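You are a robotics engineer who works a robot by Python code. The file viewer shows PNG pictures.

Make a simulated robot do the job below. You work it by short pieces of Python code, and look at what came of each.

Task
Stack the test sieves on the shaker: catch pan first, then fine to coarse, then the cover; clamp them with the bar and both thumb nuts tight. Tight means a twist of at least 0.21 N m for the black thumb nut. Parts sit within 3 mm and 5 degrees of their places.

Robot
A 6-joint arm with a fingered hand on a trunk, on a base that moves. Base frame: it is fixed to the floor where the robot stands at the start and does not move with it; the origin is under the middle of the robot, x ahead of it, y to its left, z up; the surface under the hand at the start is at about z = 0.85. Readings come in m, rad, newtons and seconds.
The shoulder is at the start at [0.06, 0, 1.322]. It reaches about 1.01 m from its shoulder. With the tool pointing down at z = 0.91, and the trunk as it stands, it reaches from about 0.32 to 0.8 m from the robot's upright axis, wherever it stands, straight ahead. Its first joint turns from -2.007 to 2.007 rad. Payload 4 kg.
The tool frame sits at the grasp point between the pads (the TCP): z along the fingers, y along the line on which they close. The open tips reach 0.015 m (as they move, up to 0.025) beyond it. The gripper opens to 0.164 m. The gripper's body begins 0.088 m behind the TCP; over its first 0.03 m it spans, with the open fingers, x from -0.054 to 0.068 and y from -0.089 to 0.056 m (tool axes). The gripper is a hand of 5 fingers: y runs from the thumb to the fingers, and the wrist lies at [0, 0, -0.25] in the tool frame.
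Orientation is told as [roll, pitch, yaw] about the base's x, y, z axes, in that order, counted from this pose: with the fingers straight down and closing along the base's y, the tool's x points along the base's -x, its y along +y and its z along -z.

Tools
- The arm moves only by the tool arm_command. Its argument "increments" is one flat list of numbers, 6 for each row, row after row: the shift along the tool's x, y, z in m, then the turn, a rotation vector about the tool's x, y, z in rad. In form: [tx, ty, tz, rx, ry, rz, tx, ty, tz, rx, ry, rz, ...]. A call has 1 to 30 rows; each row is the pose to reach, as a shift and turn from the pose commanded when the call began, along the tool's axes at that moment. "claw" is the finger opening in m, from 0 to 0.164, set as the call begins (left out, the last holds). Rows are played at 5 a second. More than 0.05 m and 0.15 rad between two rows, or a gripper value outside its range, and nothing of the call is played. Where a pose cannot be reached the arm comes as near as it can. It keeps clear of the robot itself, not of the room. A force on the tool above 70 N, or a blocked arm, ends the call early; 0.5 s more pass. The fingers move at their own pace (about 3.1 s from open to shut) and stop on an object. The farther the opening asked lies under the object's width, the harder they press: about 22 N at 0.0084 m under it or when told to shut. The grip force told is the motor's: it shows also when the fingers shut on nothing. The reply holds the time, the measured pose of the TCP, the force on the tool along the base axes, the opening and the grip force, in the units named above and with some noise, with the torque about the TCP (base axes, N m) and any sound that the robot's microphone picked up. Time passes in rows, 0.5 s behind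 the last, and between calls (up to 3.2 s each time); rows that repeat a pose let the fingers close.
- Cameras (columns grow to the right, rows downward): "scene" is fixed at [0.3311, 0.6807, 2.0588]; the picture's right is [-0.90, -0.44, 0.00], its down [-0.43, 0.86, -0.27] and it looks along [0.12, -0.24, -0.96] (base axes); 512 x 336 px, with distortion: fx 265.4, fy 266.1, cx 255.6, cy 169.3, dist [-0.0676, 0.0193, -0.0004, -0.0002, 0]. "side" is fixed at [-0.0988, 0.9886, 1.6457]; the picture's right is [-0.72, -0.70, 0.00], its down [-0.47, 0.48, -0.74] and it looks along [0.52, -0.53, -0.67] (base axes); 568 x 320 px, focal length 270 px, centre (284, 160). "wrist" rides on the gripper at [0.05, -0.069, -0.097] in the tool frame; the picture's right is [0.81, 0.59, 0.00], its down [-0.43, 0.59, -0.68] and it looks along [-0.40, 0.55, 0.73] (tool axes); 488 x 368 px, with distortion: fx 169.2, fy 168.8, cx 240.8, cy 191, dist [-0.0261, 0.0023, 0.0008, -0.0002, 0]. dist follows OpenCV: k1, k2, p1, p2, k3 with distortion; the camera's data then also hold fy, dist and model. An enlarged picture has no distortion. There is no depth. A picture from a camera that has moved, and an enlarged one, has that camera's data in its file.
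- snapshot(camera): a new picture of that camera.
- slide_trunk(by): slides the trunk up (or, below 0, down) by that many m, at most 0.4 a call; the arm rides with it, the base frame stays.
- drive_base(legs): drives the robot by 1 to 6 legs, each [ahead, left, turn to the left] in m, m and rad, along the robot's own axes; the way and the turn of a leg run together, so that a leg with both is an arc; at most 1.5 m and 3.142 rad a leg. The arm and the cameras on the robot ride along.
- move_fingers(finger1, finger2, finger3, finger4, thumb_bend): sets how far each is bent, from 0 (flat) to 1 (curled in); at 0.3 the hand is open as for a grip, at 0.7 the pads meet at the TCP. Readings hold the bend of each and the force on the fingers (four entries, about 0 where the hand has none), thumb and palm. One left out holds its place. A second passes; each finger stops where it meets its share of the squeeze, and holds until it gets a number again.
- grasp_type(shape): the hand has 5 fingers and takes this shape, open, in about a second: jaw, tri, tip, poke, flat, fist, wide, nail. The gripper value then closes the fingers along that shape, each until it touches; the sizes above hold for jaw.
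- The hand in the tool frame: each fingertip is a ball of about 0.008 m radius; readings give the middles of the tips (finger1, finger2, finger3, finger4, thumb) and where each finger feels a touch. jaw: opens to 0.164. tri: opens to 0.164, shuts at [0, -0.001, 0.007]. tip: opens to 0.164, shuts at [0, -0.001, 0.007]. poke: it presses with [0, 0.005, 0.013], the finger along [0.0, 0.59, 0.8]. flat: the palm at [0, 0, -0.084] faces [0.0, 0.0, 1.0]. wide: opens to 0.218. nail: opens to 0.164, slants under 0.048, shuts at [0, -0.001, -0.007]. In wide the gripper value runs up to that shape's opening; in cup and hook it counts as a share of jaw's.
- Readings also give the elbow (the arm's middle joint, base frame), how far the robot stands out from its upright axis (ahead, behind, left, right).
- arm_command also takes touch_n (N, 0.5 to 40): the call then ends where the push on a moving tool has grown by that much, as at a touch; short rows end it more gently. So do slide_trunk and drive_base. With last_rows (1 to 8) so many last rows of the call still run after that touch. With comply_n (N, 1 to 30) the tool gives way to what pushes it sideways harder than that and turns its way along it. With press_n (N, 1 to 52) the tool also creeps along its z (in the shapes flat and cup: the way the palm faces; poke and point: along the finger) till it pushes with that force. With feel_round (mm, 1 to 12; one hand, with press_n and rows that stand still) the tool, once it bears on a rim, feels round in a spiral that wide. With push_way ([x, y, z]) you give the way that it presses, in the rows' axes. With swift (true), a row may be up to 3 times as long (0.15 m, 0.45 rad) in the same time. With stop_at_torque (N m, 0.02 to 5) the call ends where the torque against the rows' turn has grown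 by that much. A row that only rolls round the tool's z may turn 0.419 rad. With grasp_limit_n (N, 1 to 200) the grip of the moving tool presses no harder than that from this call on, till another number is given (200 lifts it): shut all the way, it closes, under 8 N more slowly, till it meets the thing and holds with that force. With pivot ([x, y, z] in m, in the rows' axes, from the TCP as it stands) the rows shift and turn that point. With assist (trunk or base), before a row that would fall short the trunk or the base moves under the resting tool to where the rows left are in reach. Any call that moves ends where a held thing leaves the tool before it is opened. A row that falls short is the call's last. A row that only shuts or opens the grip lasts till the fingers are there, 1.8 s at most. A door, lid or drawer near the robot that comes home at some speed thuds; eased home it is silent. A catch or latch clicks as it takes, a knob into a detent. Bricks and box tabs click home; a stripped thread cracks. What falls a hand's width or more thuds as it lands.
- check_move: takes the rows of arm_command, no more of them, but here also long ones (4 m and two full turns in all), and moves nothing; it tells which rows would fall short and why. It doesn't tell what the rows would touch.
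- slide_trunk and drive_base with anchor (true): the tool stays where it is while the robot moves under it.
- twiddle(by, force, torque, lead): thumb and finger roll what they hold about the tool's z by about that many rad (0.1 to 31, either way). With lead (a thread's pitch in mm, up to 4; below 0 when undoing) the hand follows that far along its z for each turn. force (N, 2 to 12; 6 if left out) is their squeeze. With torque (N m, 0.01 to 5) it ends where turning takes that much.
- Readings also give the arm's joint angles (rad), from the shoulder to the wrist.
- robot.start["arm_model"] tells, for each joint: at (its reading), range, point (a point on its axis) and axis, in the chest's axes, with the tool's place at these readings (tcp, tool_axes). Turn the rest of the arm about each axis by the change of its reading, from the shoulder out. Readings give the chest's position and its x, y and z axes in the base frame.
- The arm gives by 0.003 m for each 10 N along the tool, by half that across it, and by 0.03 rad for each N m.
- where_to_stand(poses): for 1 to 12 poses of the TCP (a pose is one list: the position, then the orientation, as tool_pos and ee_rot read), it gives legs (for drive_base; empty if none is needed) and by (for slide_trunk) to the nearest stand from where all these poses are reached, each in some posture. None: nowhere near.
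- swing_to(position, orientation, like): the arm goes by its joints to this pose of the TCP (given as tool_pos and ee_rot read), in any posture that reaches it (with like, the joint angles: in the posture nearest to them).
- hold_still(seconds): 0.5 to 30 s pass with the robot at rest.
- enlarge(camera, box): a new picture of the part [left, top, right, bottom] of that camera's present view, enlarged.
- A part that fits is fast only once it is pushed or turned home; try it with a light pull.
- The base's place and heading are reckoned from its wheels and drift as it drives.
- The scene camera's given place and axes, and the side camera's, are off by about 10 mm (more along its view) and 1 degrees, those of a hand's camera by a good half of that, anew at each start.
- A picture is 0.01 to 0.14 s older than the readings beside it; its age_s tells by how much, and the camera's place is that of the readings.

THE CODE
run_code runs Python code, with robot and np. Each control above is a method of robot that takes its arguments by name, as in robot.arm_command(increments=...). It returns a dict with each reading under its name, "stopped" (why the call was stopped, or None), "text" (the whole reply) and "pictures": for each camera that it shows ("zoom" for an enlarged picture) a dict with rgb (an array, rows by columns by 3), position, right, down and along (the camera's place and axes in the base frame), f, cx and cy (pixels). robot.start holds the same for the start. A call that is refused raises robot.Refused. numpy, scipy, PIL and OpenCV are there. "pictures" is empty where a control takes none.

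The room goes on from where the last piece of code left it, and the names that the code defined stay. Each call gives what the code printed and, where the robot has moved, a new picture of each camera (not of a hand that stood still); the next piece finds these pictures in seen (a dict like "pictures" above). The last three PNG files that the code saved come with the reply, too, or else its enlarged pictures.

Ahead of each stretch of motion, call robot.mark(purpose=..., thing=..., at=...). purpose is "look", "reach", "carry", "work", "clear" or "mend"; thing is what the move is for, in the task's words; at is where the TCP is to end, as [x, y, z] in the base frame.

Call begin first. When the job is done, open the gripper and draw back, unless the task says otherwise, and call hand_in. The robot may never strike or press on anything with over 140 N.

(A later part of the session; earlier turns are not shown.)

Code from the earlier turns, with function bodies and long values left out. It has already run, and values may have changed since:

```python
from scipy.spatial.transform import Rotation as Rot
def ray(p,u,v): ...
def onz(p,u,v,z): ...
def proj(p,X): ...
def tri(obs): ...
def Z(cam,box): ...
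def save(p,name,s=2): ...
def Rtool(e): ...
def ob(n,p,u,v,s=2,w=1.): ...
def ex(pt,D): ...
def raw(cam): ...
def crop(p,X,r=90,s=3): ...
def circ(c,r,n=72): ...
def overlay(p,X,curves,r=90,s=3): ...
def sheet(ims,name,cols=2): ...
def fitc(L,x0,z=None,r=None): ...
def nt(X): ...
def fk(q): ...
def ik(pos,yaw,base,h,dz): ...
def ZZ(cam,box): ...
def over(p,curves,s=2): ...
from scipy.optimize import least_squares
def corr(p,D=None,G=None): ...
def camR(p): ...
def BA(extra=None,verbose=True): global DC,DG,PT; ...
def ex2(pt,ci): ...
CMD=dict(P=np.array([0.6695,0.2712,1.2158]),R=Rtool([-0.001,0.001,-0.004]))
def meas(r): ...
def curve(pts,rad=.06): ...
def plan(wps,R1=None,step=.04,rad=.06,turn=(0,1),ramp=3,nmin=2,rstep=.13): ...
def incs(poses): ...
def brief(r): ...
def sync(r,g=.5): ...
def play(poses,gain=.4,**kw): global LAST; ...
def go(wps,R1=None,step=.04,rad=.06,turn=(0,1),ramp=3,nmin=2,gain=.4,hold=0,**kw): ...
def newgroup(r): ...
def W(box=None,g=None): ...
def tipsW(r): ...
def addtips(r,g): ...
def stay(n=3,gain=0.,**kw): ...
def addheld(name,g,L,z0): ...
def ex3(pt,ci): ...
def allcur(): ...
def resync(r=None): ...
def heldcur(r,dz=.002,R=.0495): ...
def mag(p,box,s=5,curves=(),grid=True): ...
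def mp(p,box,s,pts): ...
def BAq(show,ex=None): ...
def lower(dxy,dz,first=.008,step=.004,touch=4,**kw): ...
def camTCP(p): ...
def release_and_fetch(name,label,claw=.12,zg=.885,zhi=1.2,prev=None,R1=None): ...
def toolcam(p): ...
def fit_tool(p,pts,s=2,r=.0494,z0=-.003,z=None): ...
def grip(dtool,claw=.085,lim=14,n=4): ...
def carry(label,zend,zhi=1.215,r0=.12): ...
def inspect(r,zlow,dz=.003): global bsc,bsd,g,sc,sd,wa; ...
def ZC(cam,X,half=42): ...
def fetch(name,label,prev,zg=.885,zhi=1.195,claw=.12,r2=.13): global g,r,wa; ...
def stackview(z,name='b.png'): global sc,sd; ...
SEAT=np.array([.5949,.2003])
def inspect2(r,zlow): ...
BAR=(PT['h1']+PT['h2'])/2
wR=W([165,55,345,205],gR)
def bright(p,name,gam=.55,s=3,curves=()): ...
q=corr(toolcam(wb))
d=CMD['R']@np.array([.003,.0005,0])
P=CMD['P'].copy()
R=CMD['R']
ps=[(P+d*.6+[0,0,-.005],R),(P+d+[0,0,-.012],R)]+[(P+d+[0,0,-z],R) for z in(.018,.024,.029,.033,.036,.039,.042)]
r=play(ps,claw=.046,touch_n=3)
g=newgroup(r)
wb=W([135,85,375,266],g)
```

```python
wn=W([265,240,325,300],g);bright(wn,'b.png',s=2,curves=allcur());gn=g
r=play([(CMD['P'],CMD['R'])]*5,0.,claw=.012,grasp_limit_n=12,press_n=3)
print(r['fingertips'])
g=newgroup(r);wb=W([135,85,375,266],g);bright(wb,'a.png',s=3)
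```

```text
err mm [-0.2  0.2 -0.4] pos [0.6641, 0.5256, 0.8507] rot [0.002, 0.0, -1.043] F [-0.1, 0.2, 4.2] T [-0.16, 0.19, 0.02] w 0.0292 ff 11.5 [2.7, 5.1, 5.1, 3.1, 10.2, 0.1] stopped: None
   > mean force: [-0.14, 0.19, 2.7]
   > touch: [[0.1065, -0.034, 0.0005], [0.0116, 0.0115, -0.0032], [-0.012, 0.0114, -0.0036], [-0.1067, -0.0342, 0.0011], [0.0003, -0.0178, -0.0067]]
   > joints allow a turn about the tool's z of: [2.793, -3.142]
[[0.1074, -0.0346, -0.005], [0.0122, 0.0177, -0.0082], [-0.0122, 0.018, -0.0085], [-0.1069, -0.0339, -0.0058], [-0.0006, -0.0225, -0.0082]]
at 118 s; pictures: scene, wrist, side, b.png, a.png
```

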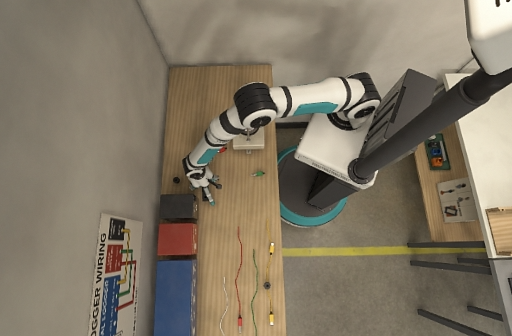

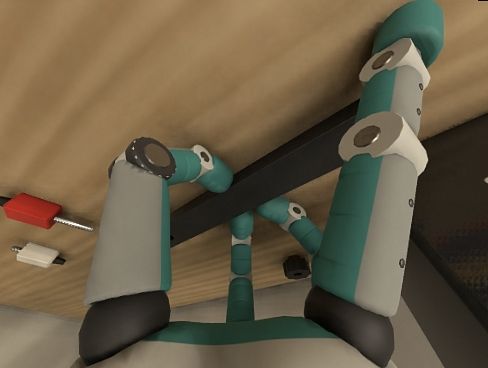

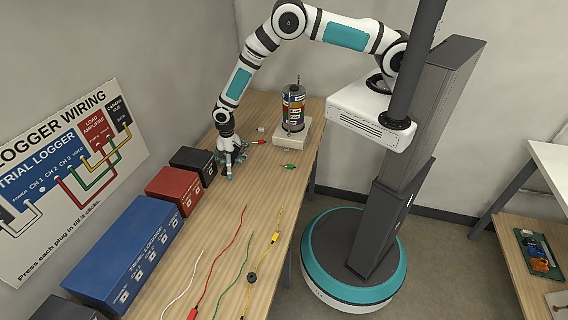

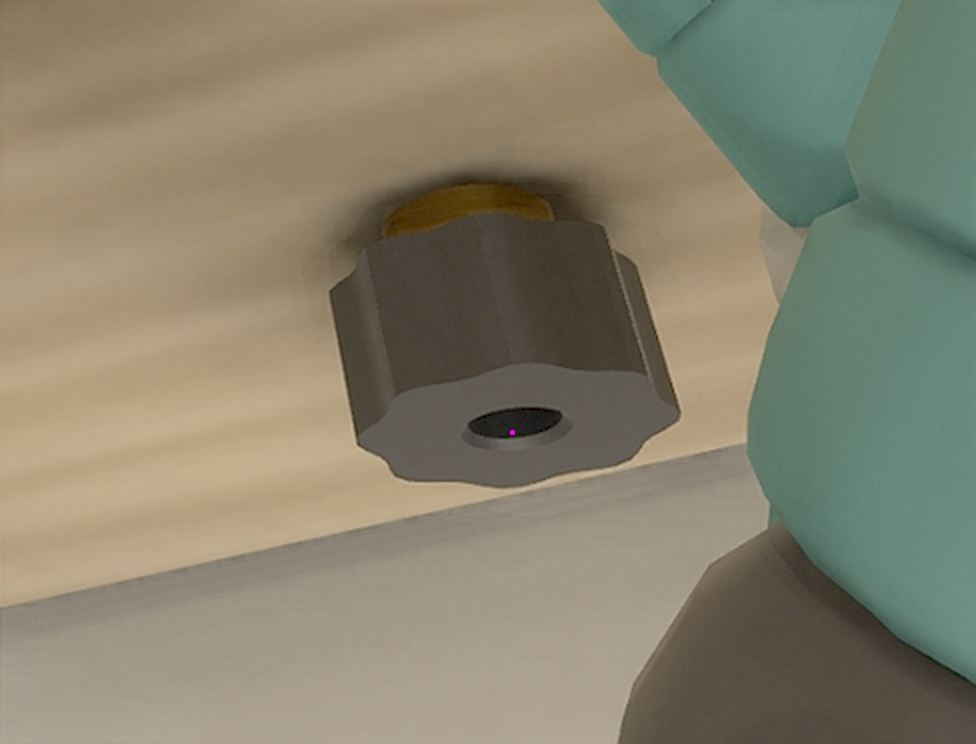

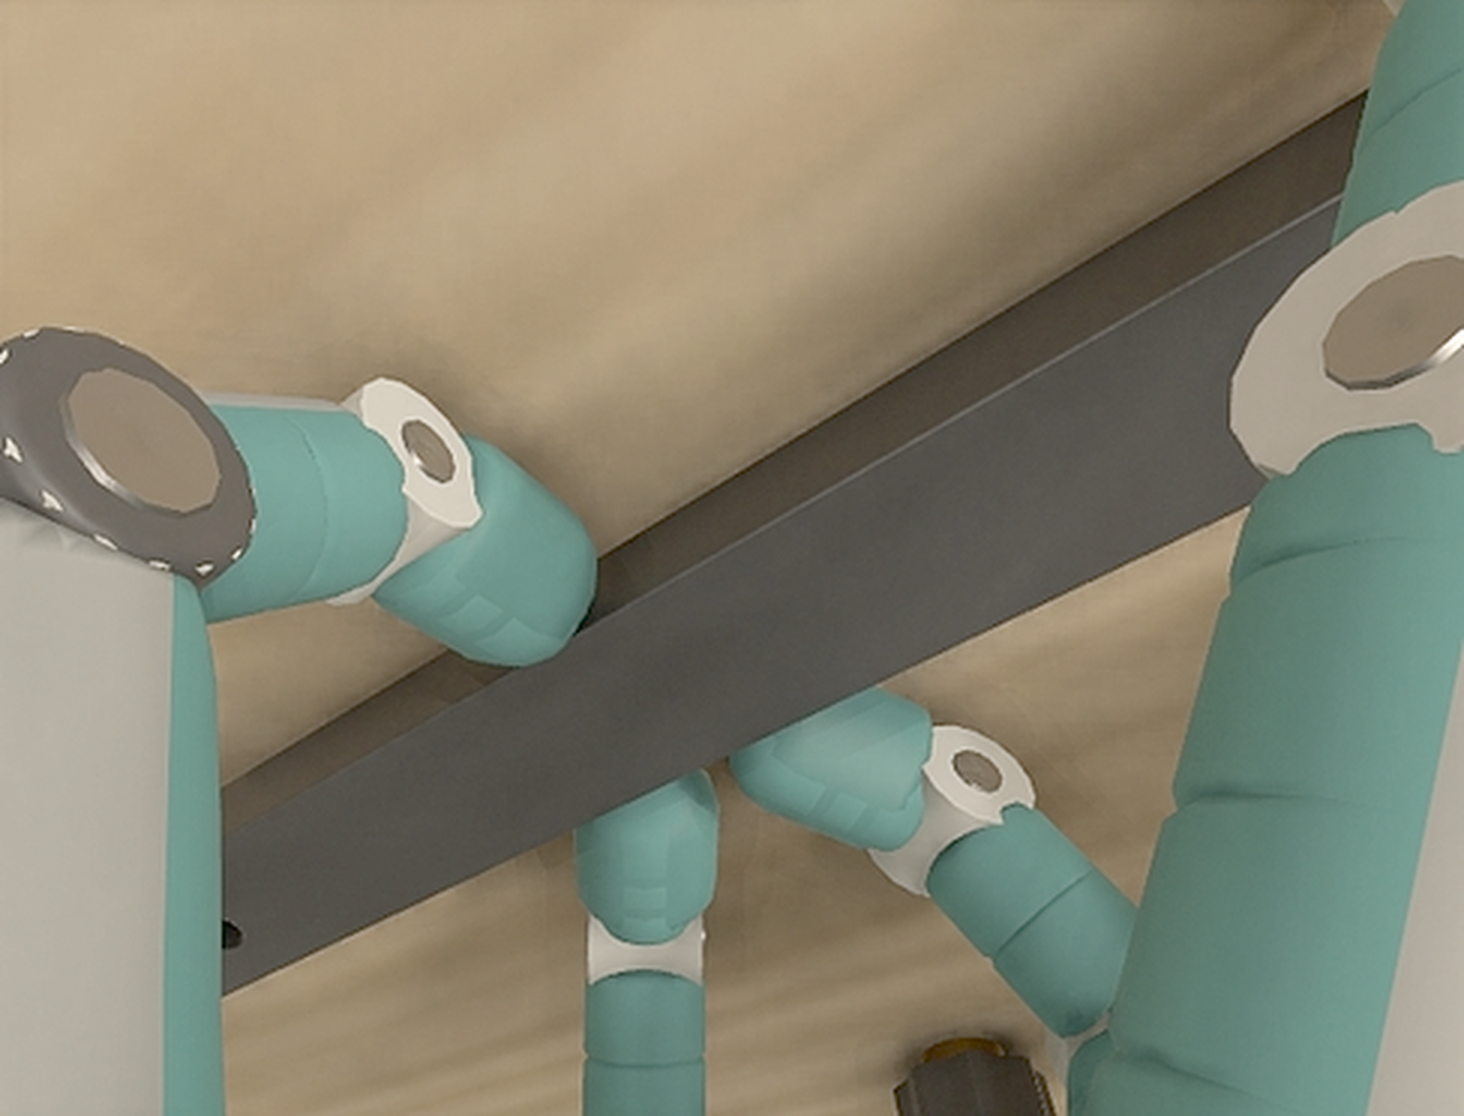

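```python
ob('nut1',wn,517,429,w=.3)
resync()
robot.mark(purpose='carry',thing='bar',at=[*SEAT,1.102])
P=CMD['P'].copy();R=CMD['R']
r=play([(P+[0,0,z],R) for z in(.004,.011,.019,.027,.034,.038)])
print(r['fingertips'],r['bend'])
g=newgroup(r);wb=W([135,85,375,266],g);bright(wb,'a.png',s=3)
sd=ZC('side',np.r_[BAR[:2],.90],47);over(sd,[(tipsW(r),'red',2)]).save('c.png')
```

```text
err mm [ 0.  -0.4 -1.3] pos [0.6641, 0.5252, 0.8874] rot [0.006, 0.0, -1.042] F [-0.4, 0.1, -1.7] T [-0.01, -0.02, 0.0] w 0.0289 ff 12.2 [0.1, 5.8, 5.8, 0.1, 11.6, 0.0] stopped: None
   > touch: [-, [0.0123, 0.0104, -0.0027], [-0.0119, 0.011, -0.0023], -, [0.0, -0.0172, -0.0063]]
   > joints allow a turn about the tool's z of: [2.793, -3.142]
[[0.0906, -0.0288, 0.0048], [0.0126, 0.0168, -0.0081], [-0.0109, 0.0165, -0.0076], [-0.0921, -0.0293, 0.0032], [0.0002, -0.0227, -0.0083]] [0.26, 0.7, 0.7, 0.24, 0.57]
at 119 s; pictures: scene, wrist, side, a.png, c.png
```

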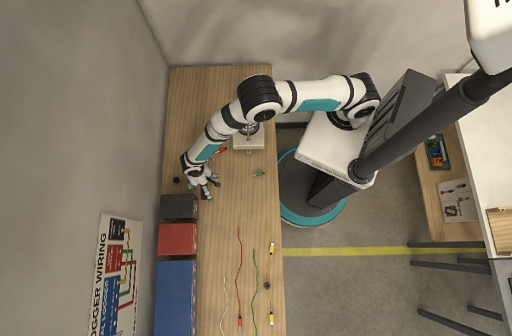

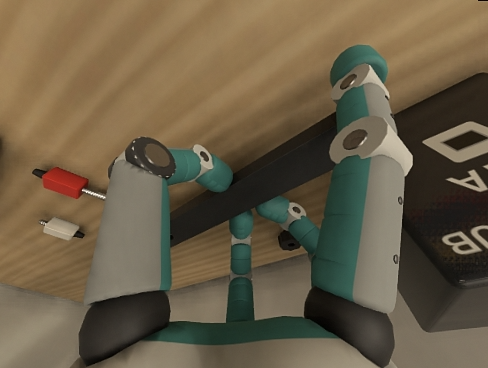

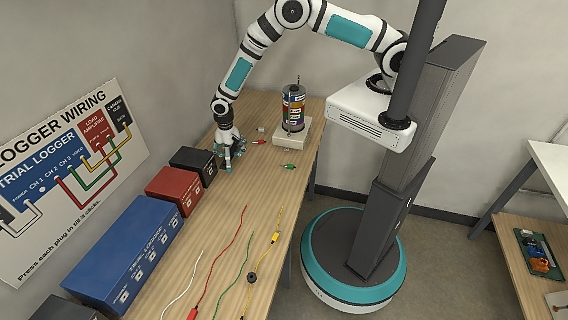

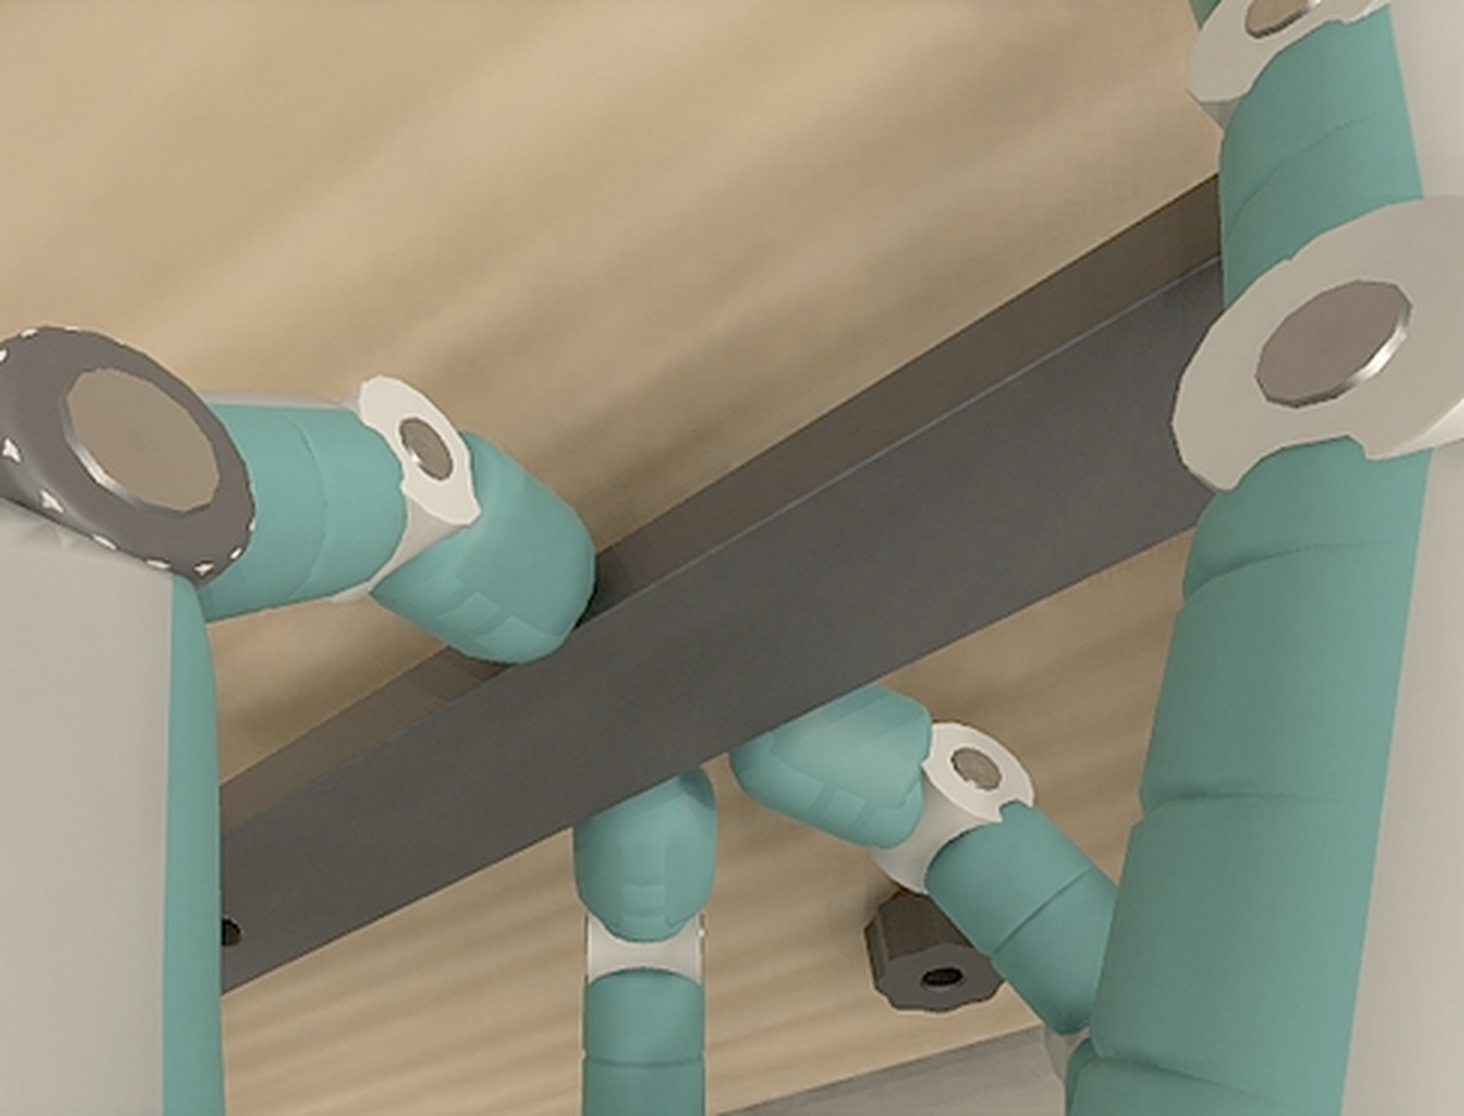

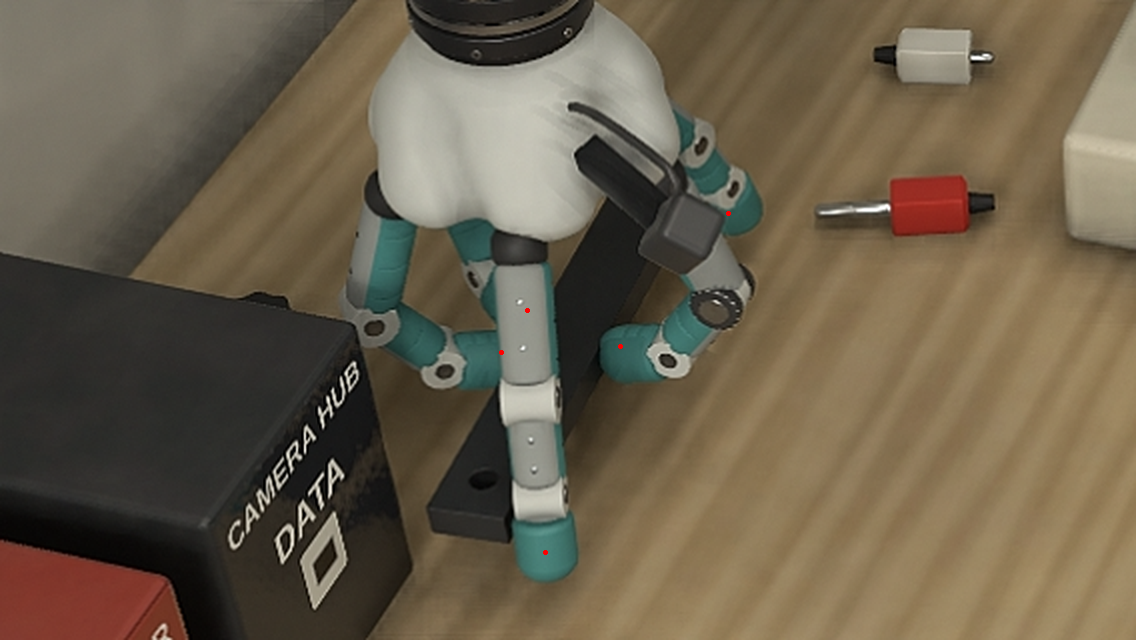

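```python
wc=W(None,g);save(wc,'a.png');print(wc['age_s'])
sc=ZC('scene',np.r_[BAR[:2],.90],43);save(sc,'b.png')
```

```text
0.024
at 119 s; pictures: a.png, b.png
```

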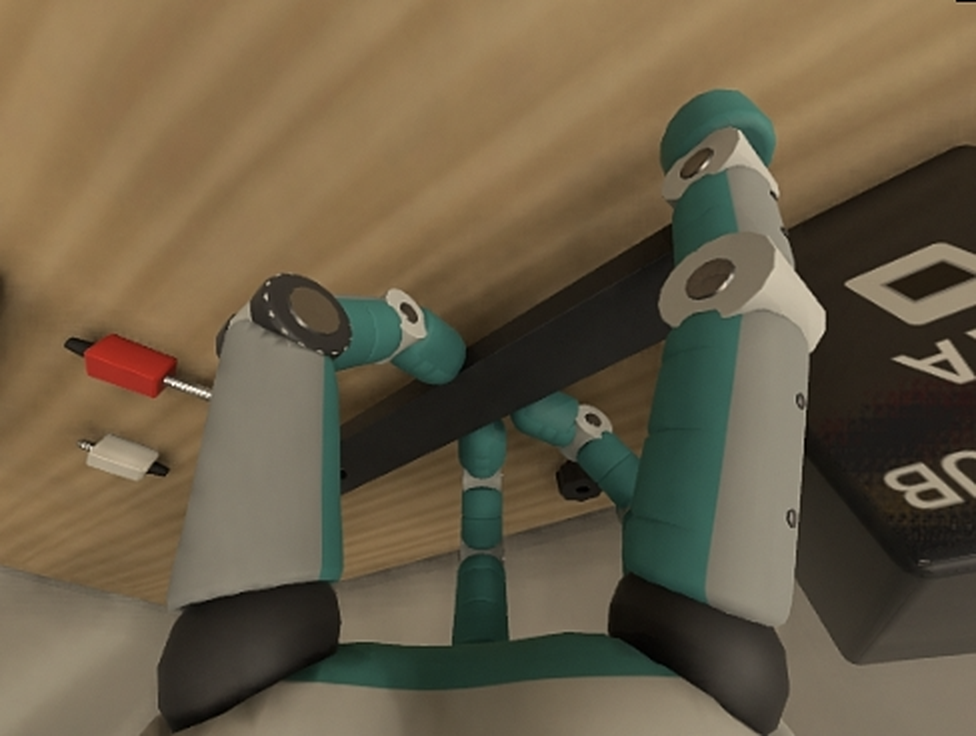

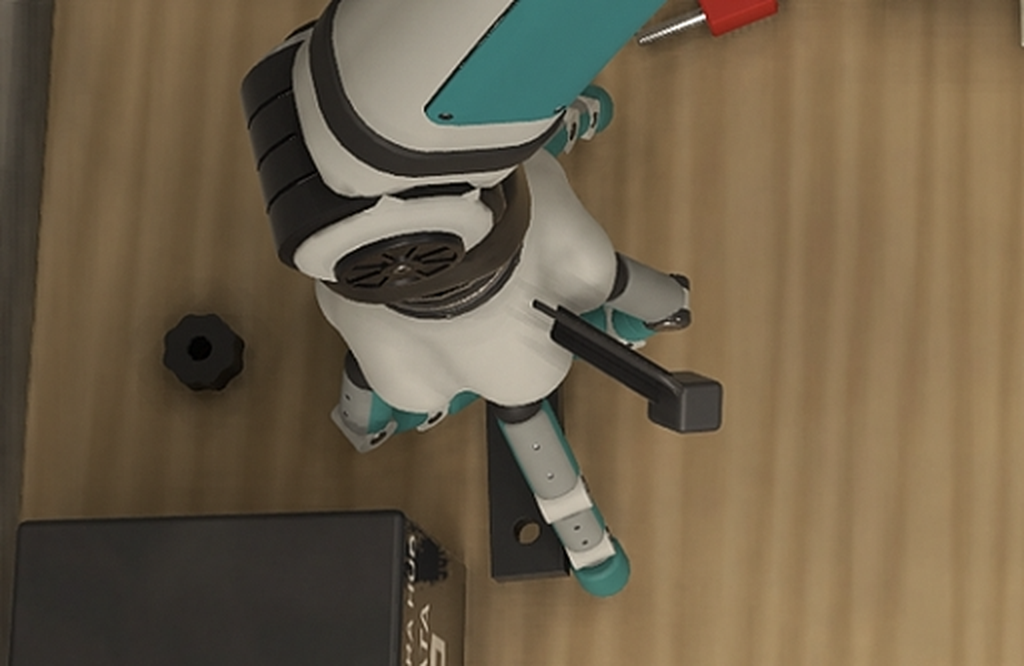

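```python
r=robot.hold_still(seconds=1.0);LAST=r;brief(r);print(r['fingertips'],r['bend'])
g=newgroup(r);wb2=W([135,85,375,266],g);bright(wb2,'a.png',s=3)
```

```text
pos [0.6642, 0.5253, 0.8872] rot [0.006, 0.0, -1.041] F [0.3, 0.0, -1.4] T [-0.01, 0.02, 0.03] w 0.0289 ff 12.5 [0.0, 6.2, 6.2, 0.0, 12.5, 0.0] stopped: None
   > mean force: [-0.05, 0.01, -1.57]
   > touch: [-, [0.0116, 0.0096, -0.0025], [-0.0124, 0.0115, -0.0023], -, [0.0, -0.0169, -0.0058]]
[[0.0893, -0.029, 0.0053], [0.0126, 0.0168, -0.0081], [-0.012, 0.0169, -0.0085], [-0.0915, -0.0291, 0.0043], [0.0002, -0.0227, -0.0083]] [0.27, 0.7, 0.7, 0.25, 0.57]
at 120 s; pictures: scene, wrist, side, a.png
```

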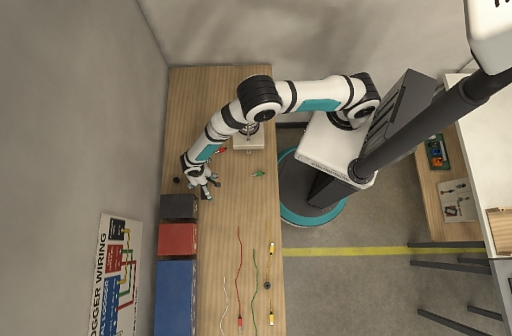

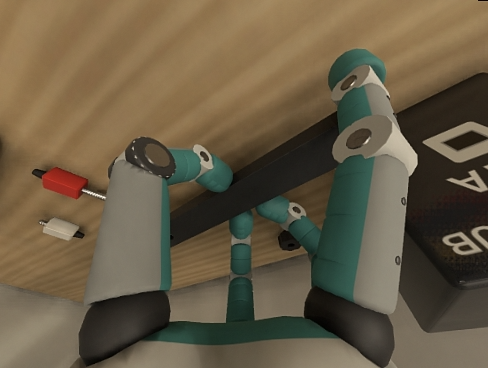

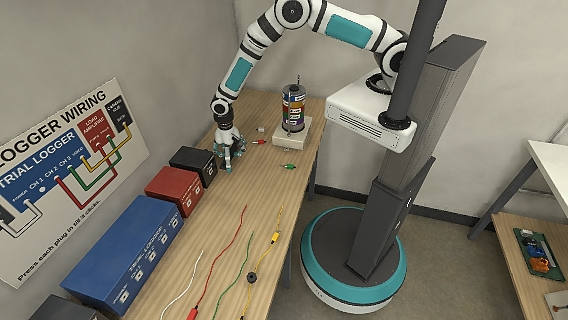

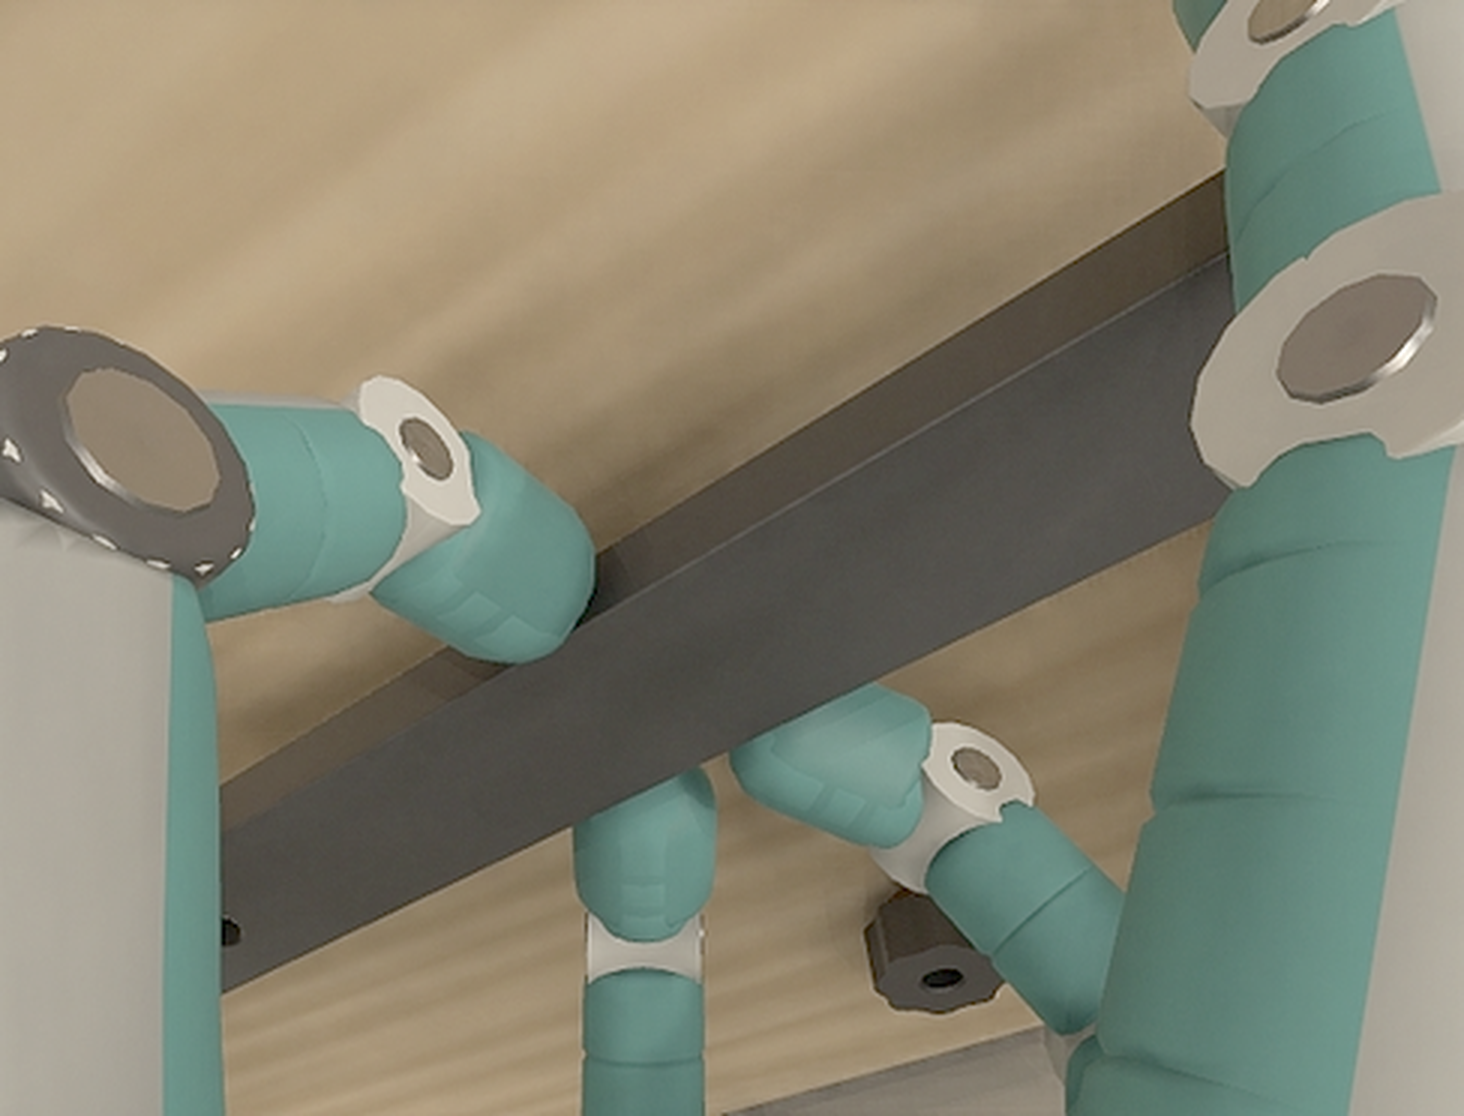

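```python
BW,BT,HS,HR=.027,.012,.1553/2,.0052
def linedist(p,A,B,u,v):
    o,d=ray(p,u,v);n=np.cross(d,B-A);n/=np.linalg.norm(n);return (A-o)@n
def barpose(x): return x[:3],Rot.from_rotvec(x[3:6]).as_matrix()   # centre of the top face, tool axes
def bar_res_wrist(x,q,s,top_near,top_far,bot_near,holepts):
    c,R=barpose(x);T=lambda v:c+R@np.array(v);r=[]
    for pts,y,z in((top_near,-BW/2,0),(top_far,BW/2,0),(bot_near,-BW/2,BT)):
        r+=[linedist(q,T([-.1,y,z]),T([.1,y,z]),u/s,v/s) for u,v in pts]
    for sg,u,v in holepts:
        o,d=ray(q,u/s,v/s);n=R[:,2];X=o+d*((c-o)@n)/(d@n);r.append(np.linalg.norm(X-T([sg*HS,0,0]))-HR)
    return r
q=corr(toolcam(wb2))
args=(q,3,[(225,828),(620,603),(1228,258)],[(225,993),(720,758),(1215,520)],[(222,781),(620,537),(1224,171)],[(-1,243,935)])
s=least_squares(lambda x:np.r_[np.array(bar_res_wrist(x,*args))/.0002,x[3]/.03,(x[2]+.011)/.002],[0,-.003,-.011,0,0,0]);print(s.x,s.fun);BARX=s.x
def barcurves(x,P,R):
    c,Rb=barpose(x);T=lambda V:(P+(R@(c+np.array(V)@Rb.T).T).T)
    L=.094;e=np.linspace(-1,1,30)[:,None];V=[]
    for z in(0,BT):
        for y in(-BW/2,BW/2): V.append(e*[L,0,0]+[0,y,z])
        for xx in(-L,L): V.append(e[::4]*[0,BW/2,0]+[xx,0,z])
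    return [(T(np.vstack(V)),'cyan',1)]+[(T(circ([sg*HS,0,0],HR,16)),'red',1) for sg in(-1,1)]
Pm,Rm=meas(r)
bright(wb2,'a.png',s=2,curves=[])
sd=ZC('side',np.r_[BAR[:2],.90],47);sc=ZC('scene',np.r_[BAR[:2],.90],43)
bright(sd,'b.png',s=2,curves=barcurves(BARX,Pm,Rm));bright(sc,'c.png',s=2,curves=barcurves(BARX,Pm,Rm))
```

```text
[ 0.0017 -0.004  -0.0113  0.0051 -0.0052  0.0099] [ 1.1243  0.1176 -1.3295 -0.043  -0.5049  0.5591 -1.1217  0.599   0.5912 -0.0001  0.1697 -0.1498]
at 120 s; pictures: a.png, b.png, c.png
```

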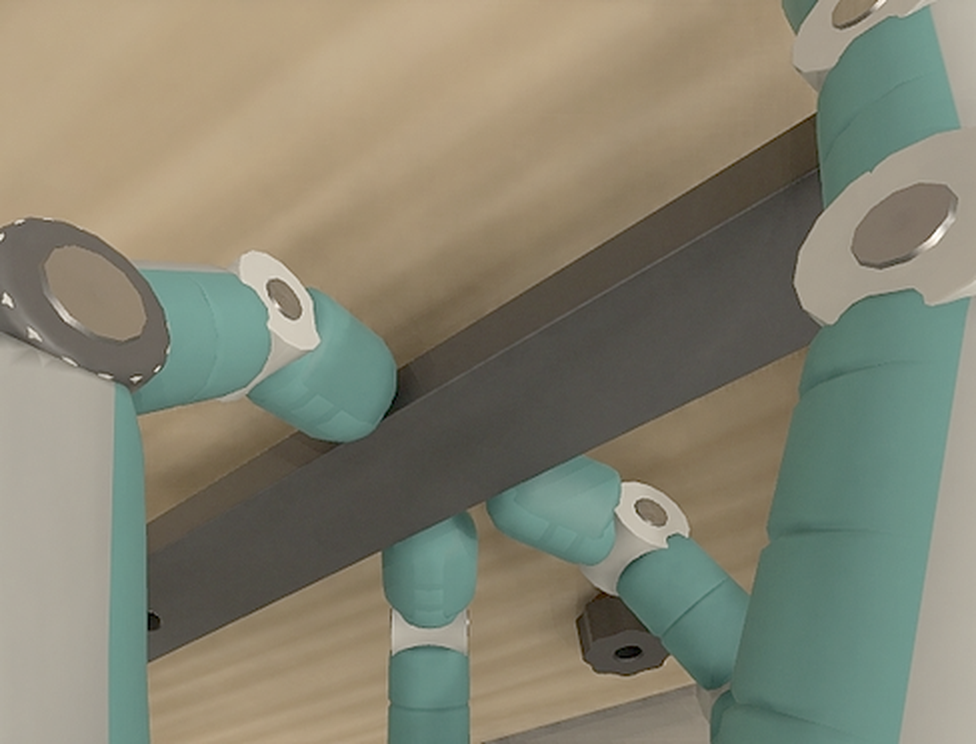

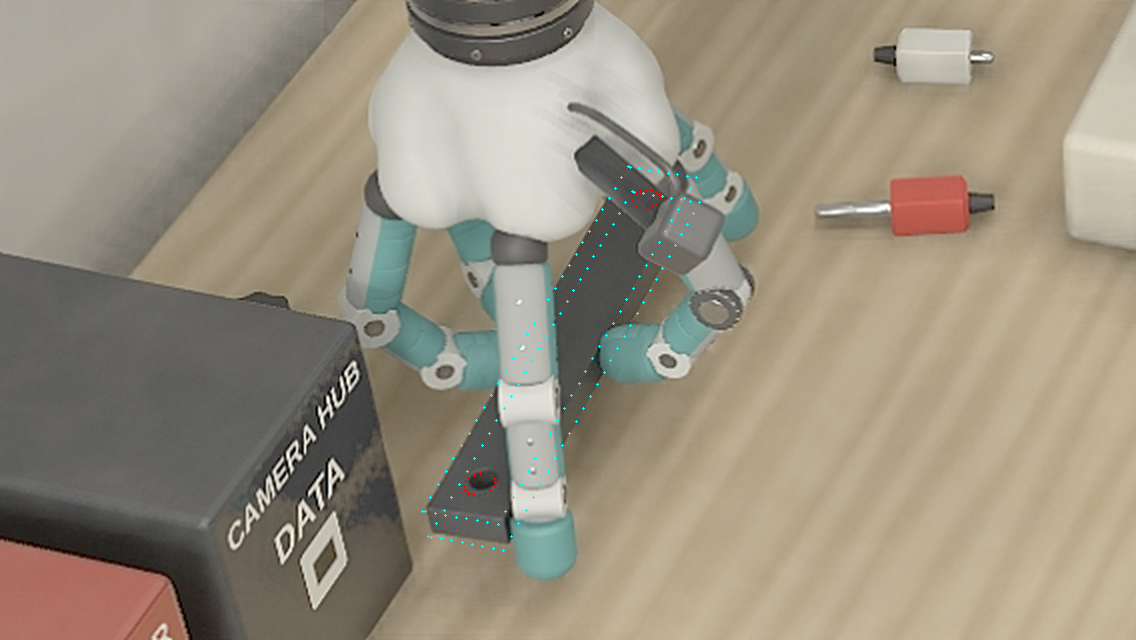

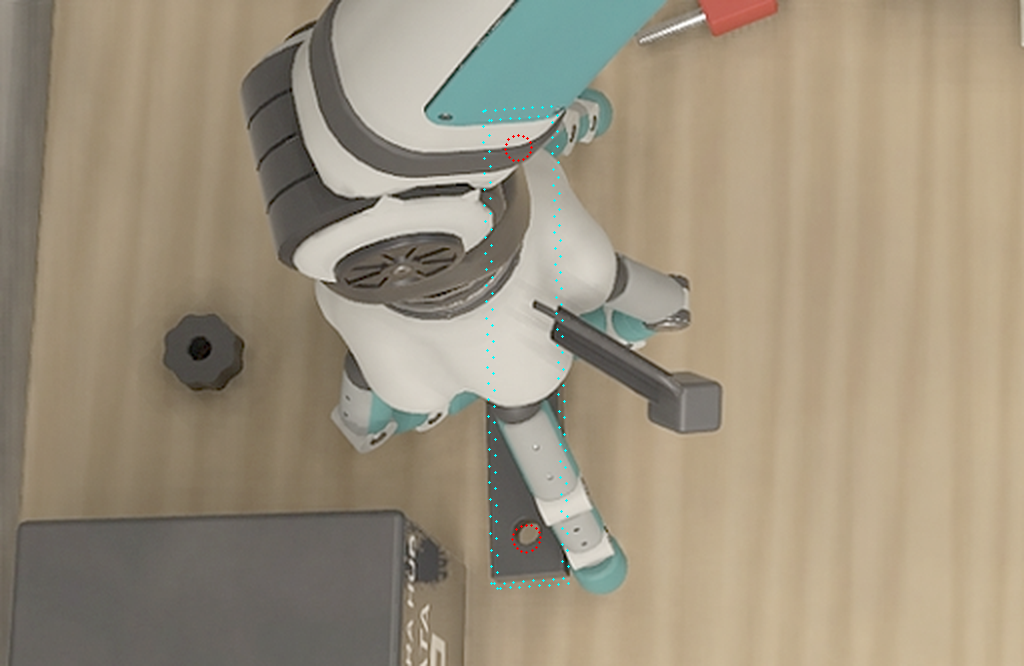

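```python
BARX[0]=-.0003
RB2=Rtool([0,0,-1.083]);MID=(PT['Atop']+PT['Btop'])[:2]/2
T=MID-(RB2@BARX[:3])[:2];print(T)
P=CMD['P'].copy()
r=go([[P[0],P[1],1.175],[*T,1.175],[*T,1.132]],RB2,rad=[.15,.035],step=.038,ramp=3.5)
print(r['fingertips'])
g=newgroup(r);wb3=W([135,75,375,256],g);print(camTCP(wb3))
Pm,Rm=meas(r);X=np.r_[MID,1.13];sd=ZC('side',X,47);sc=ZC('scene',X,43)
rods=[(np.array([PT['Atop'],PT['Btop']]),'magenta',2)]
bright(wb3,'a.png',s=3,curves=rods);bright(sd,'b.png',s=2,curves=rods+barcurves(BARX,Pm,Rm));bright(sc,'c.png',s=2,curves=rods+barcurves(BARX,Pm,Rm))
```

```text
[0.5986 0.2032]
err mm [ 0.4 -0.4 -0.7] pos [0.599, 0.2028, 1.1313] rot [-0.003, 0.001, -1.082] F [-0.4, 0.1, -0.1] T [-0.01, -0.04, -0.03] w 0.0282 ff 12.0 [0.0, 6.5, 6.0, 0.0, 12.5, 0.1] stopped: None
   > touch: [-, [0.013, 0.0103, -0.002], [-0.0146, 0.0097, -0.0024], -, [0.0001, -0.0181, -0.0051]]
   > joints allow a turn about the tool's z of: [3.316, -2.618]
[[0.0893, -0.029, 0.0053], [0.0127, 0.0169, -0.0078], [-0.0134, 0.017, -0.0065], [-0.0915, -0.0291, 0.0043], [0.0002, -0.0227, -0.0083]]
(array([0.6001, 0.2035, 1.1307]), array([-0.0015,  0.0039, -1.0808]))
at 124 s; pictures: scene, wrist, side, a.png, b.png, c.png
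```

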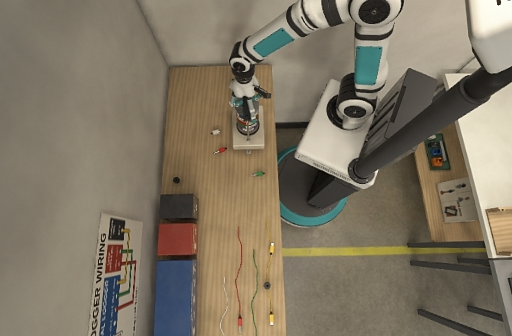

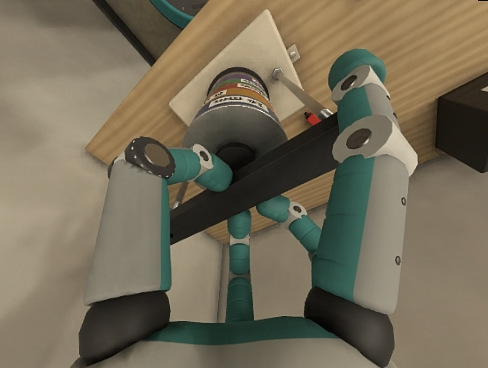

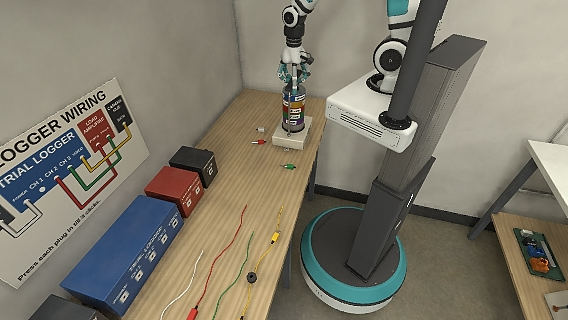

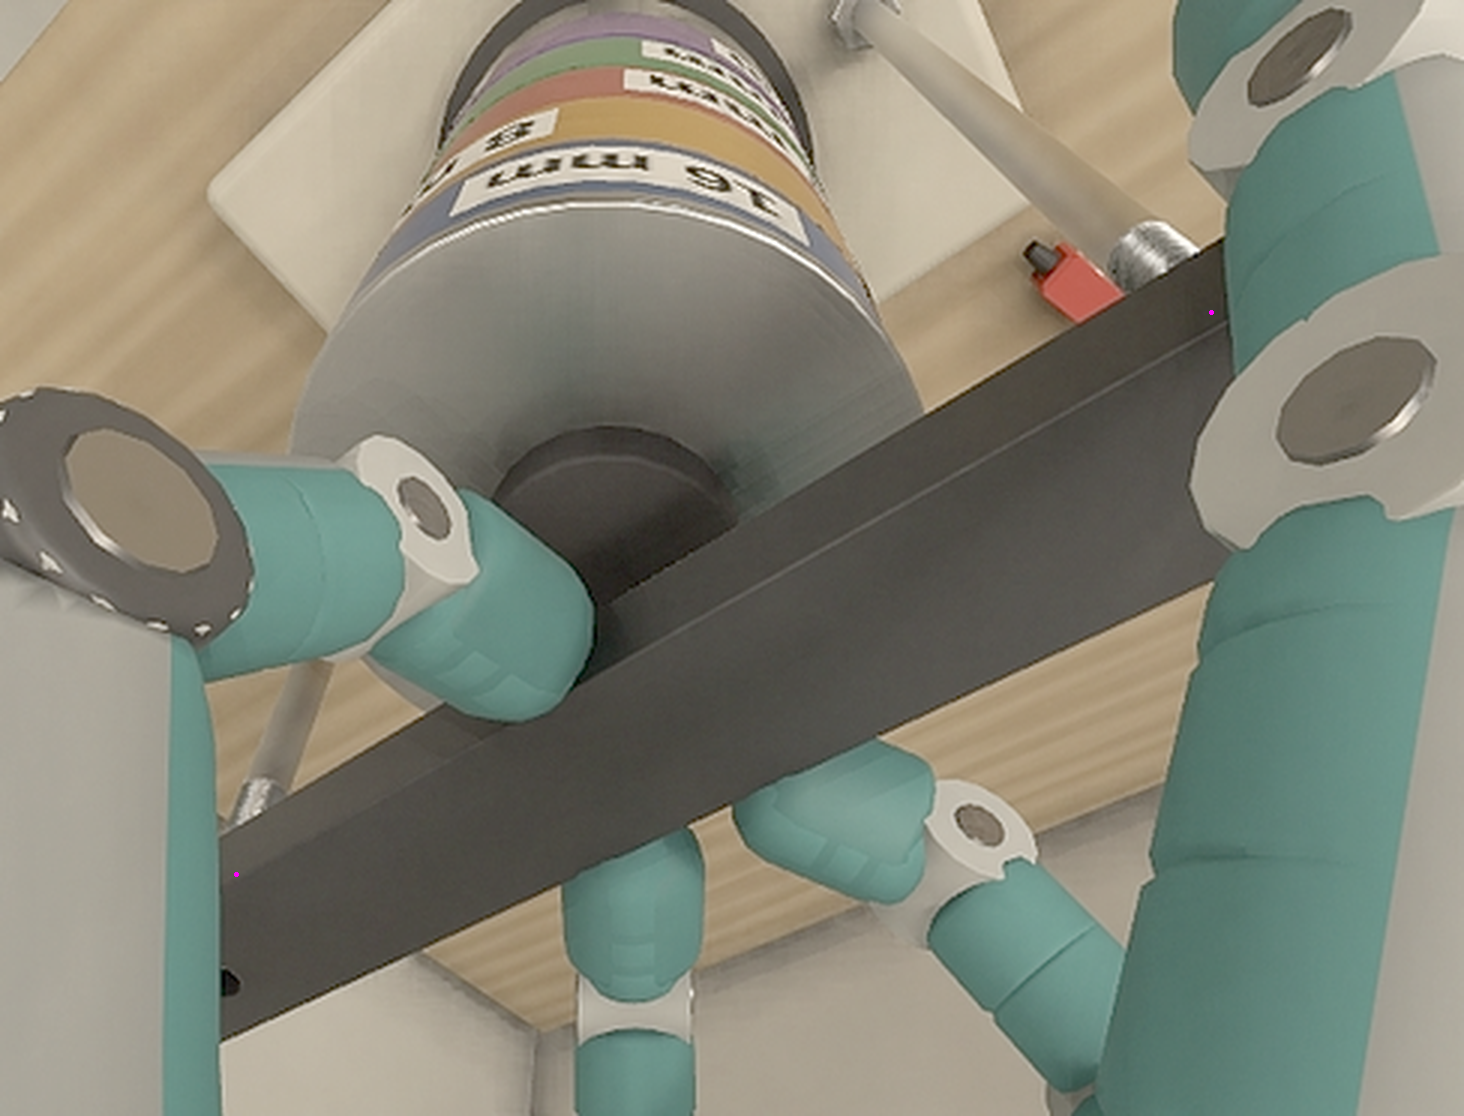

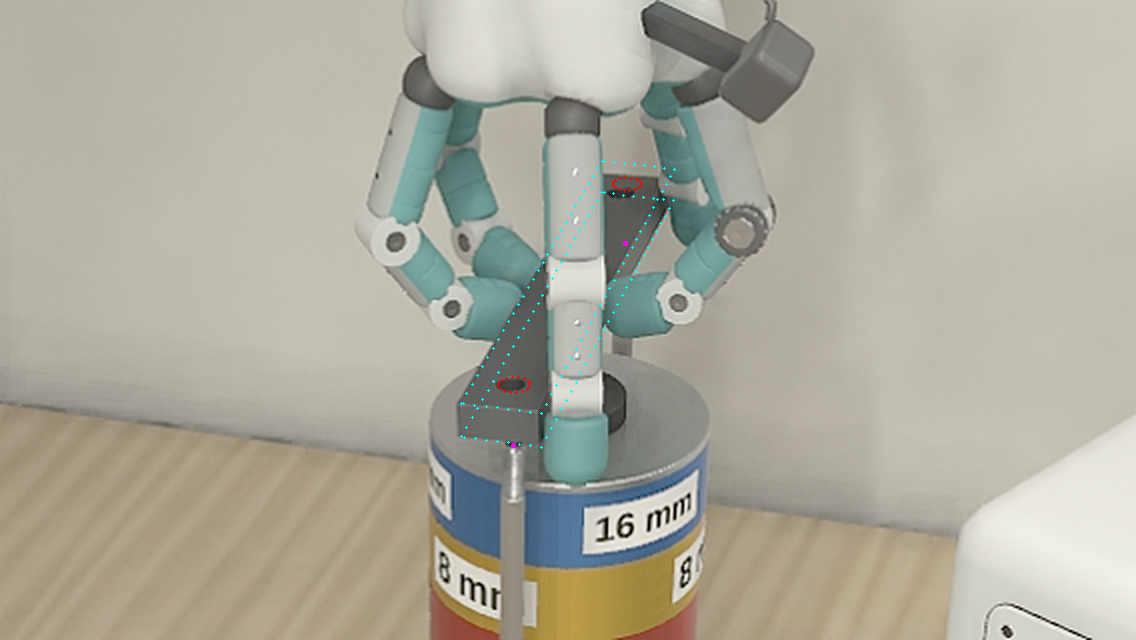

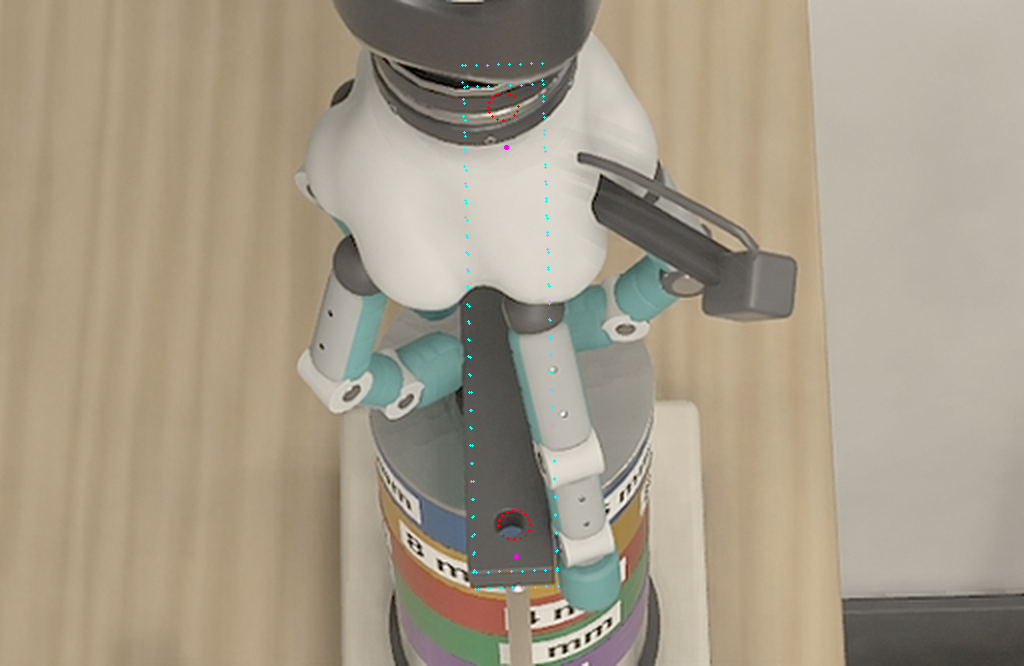

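```python
def gam(p,g_=.6):
    q=dict(p);q['rgb']=(255*(np.asarray(p['rgb']).astype(float)/255)**g_).astype(np.uint8);return q
sheet([mag(gam(sd),(220,175,300,265),10),mag(gam(sd),(280,70,360,160),10)],'a.png')
mag(gam(sc),(220,235,300,320),10).save('b.png')
wl=W([155,185,215,255],g);wr=W([290,85,350,145],g)
sheet([over(gam(wl),[],2).crop((150,0,830,744)),over(gam(wr),[],2).crop((100,0,880,744))],'c.png')
```

```text
at 124 s; pictures: a.png, b.png, c.png
```

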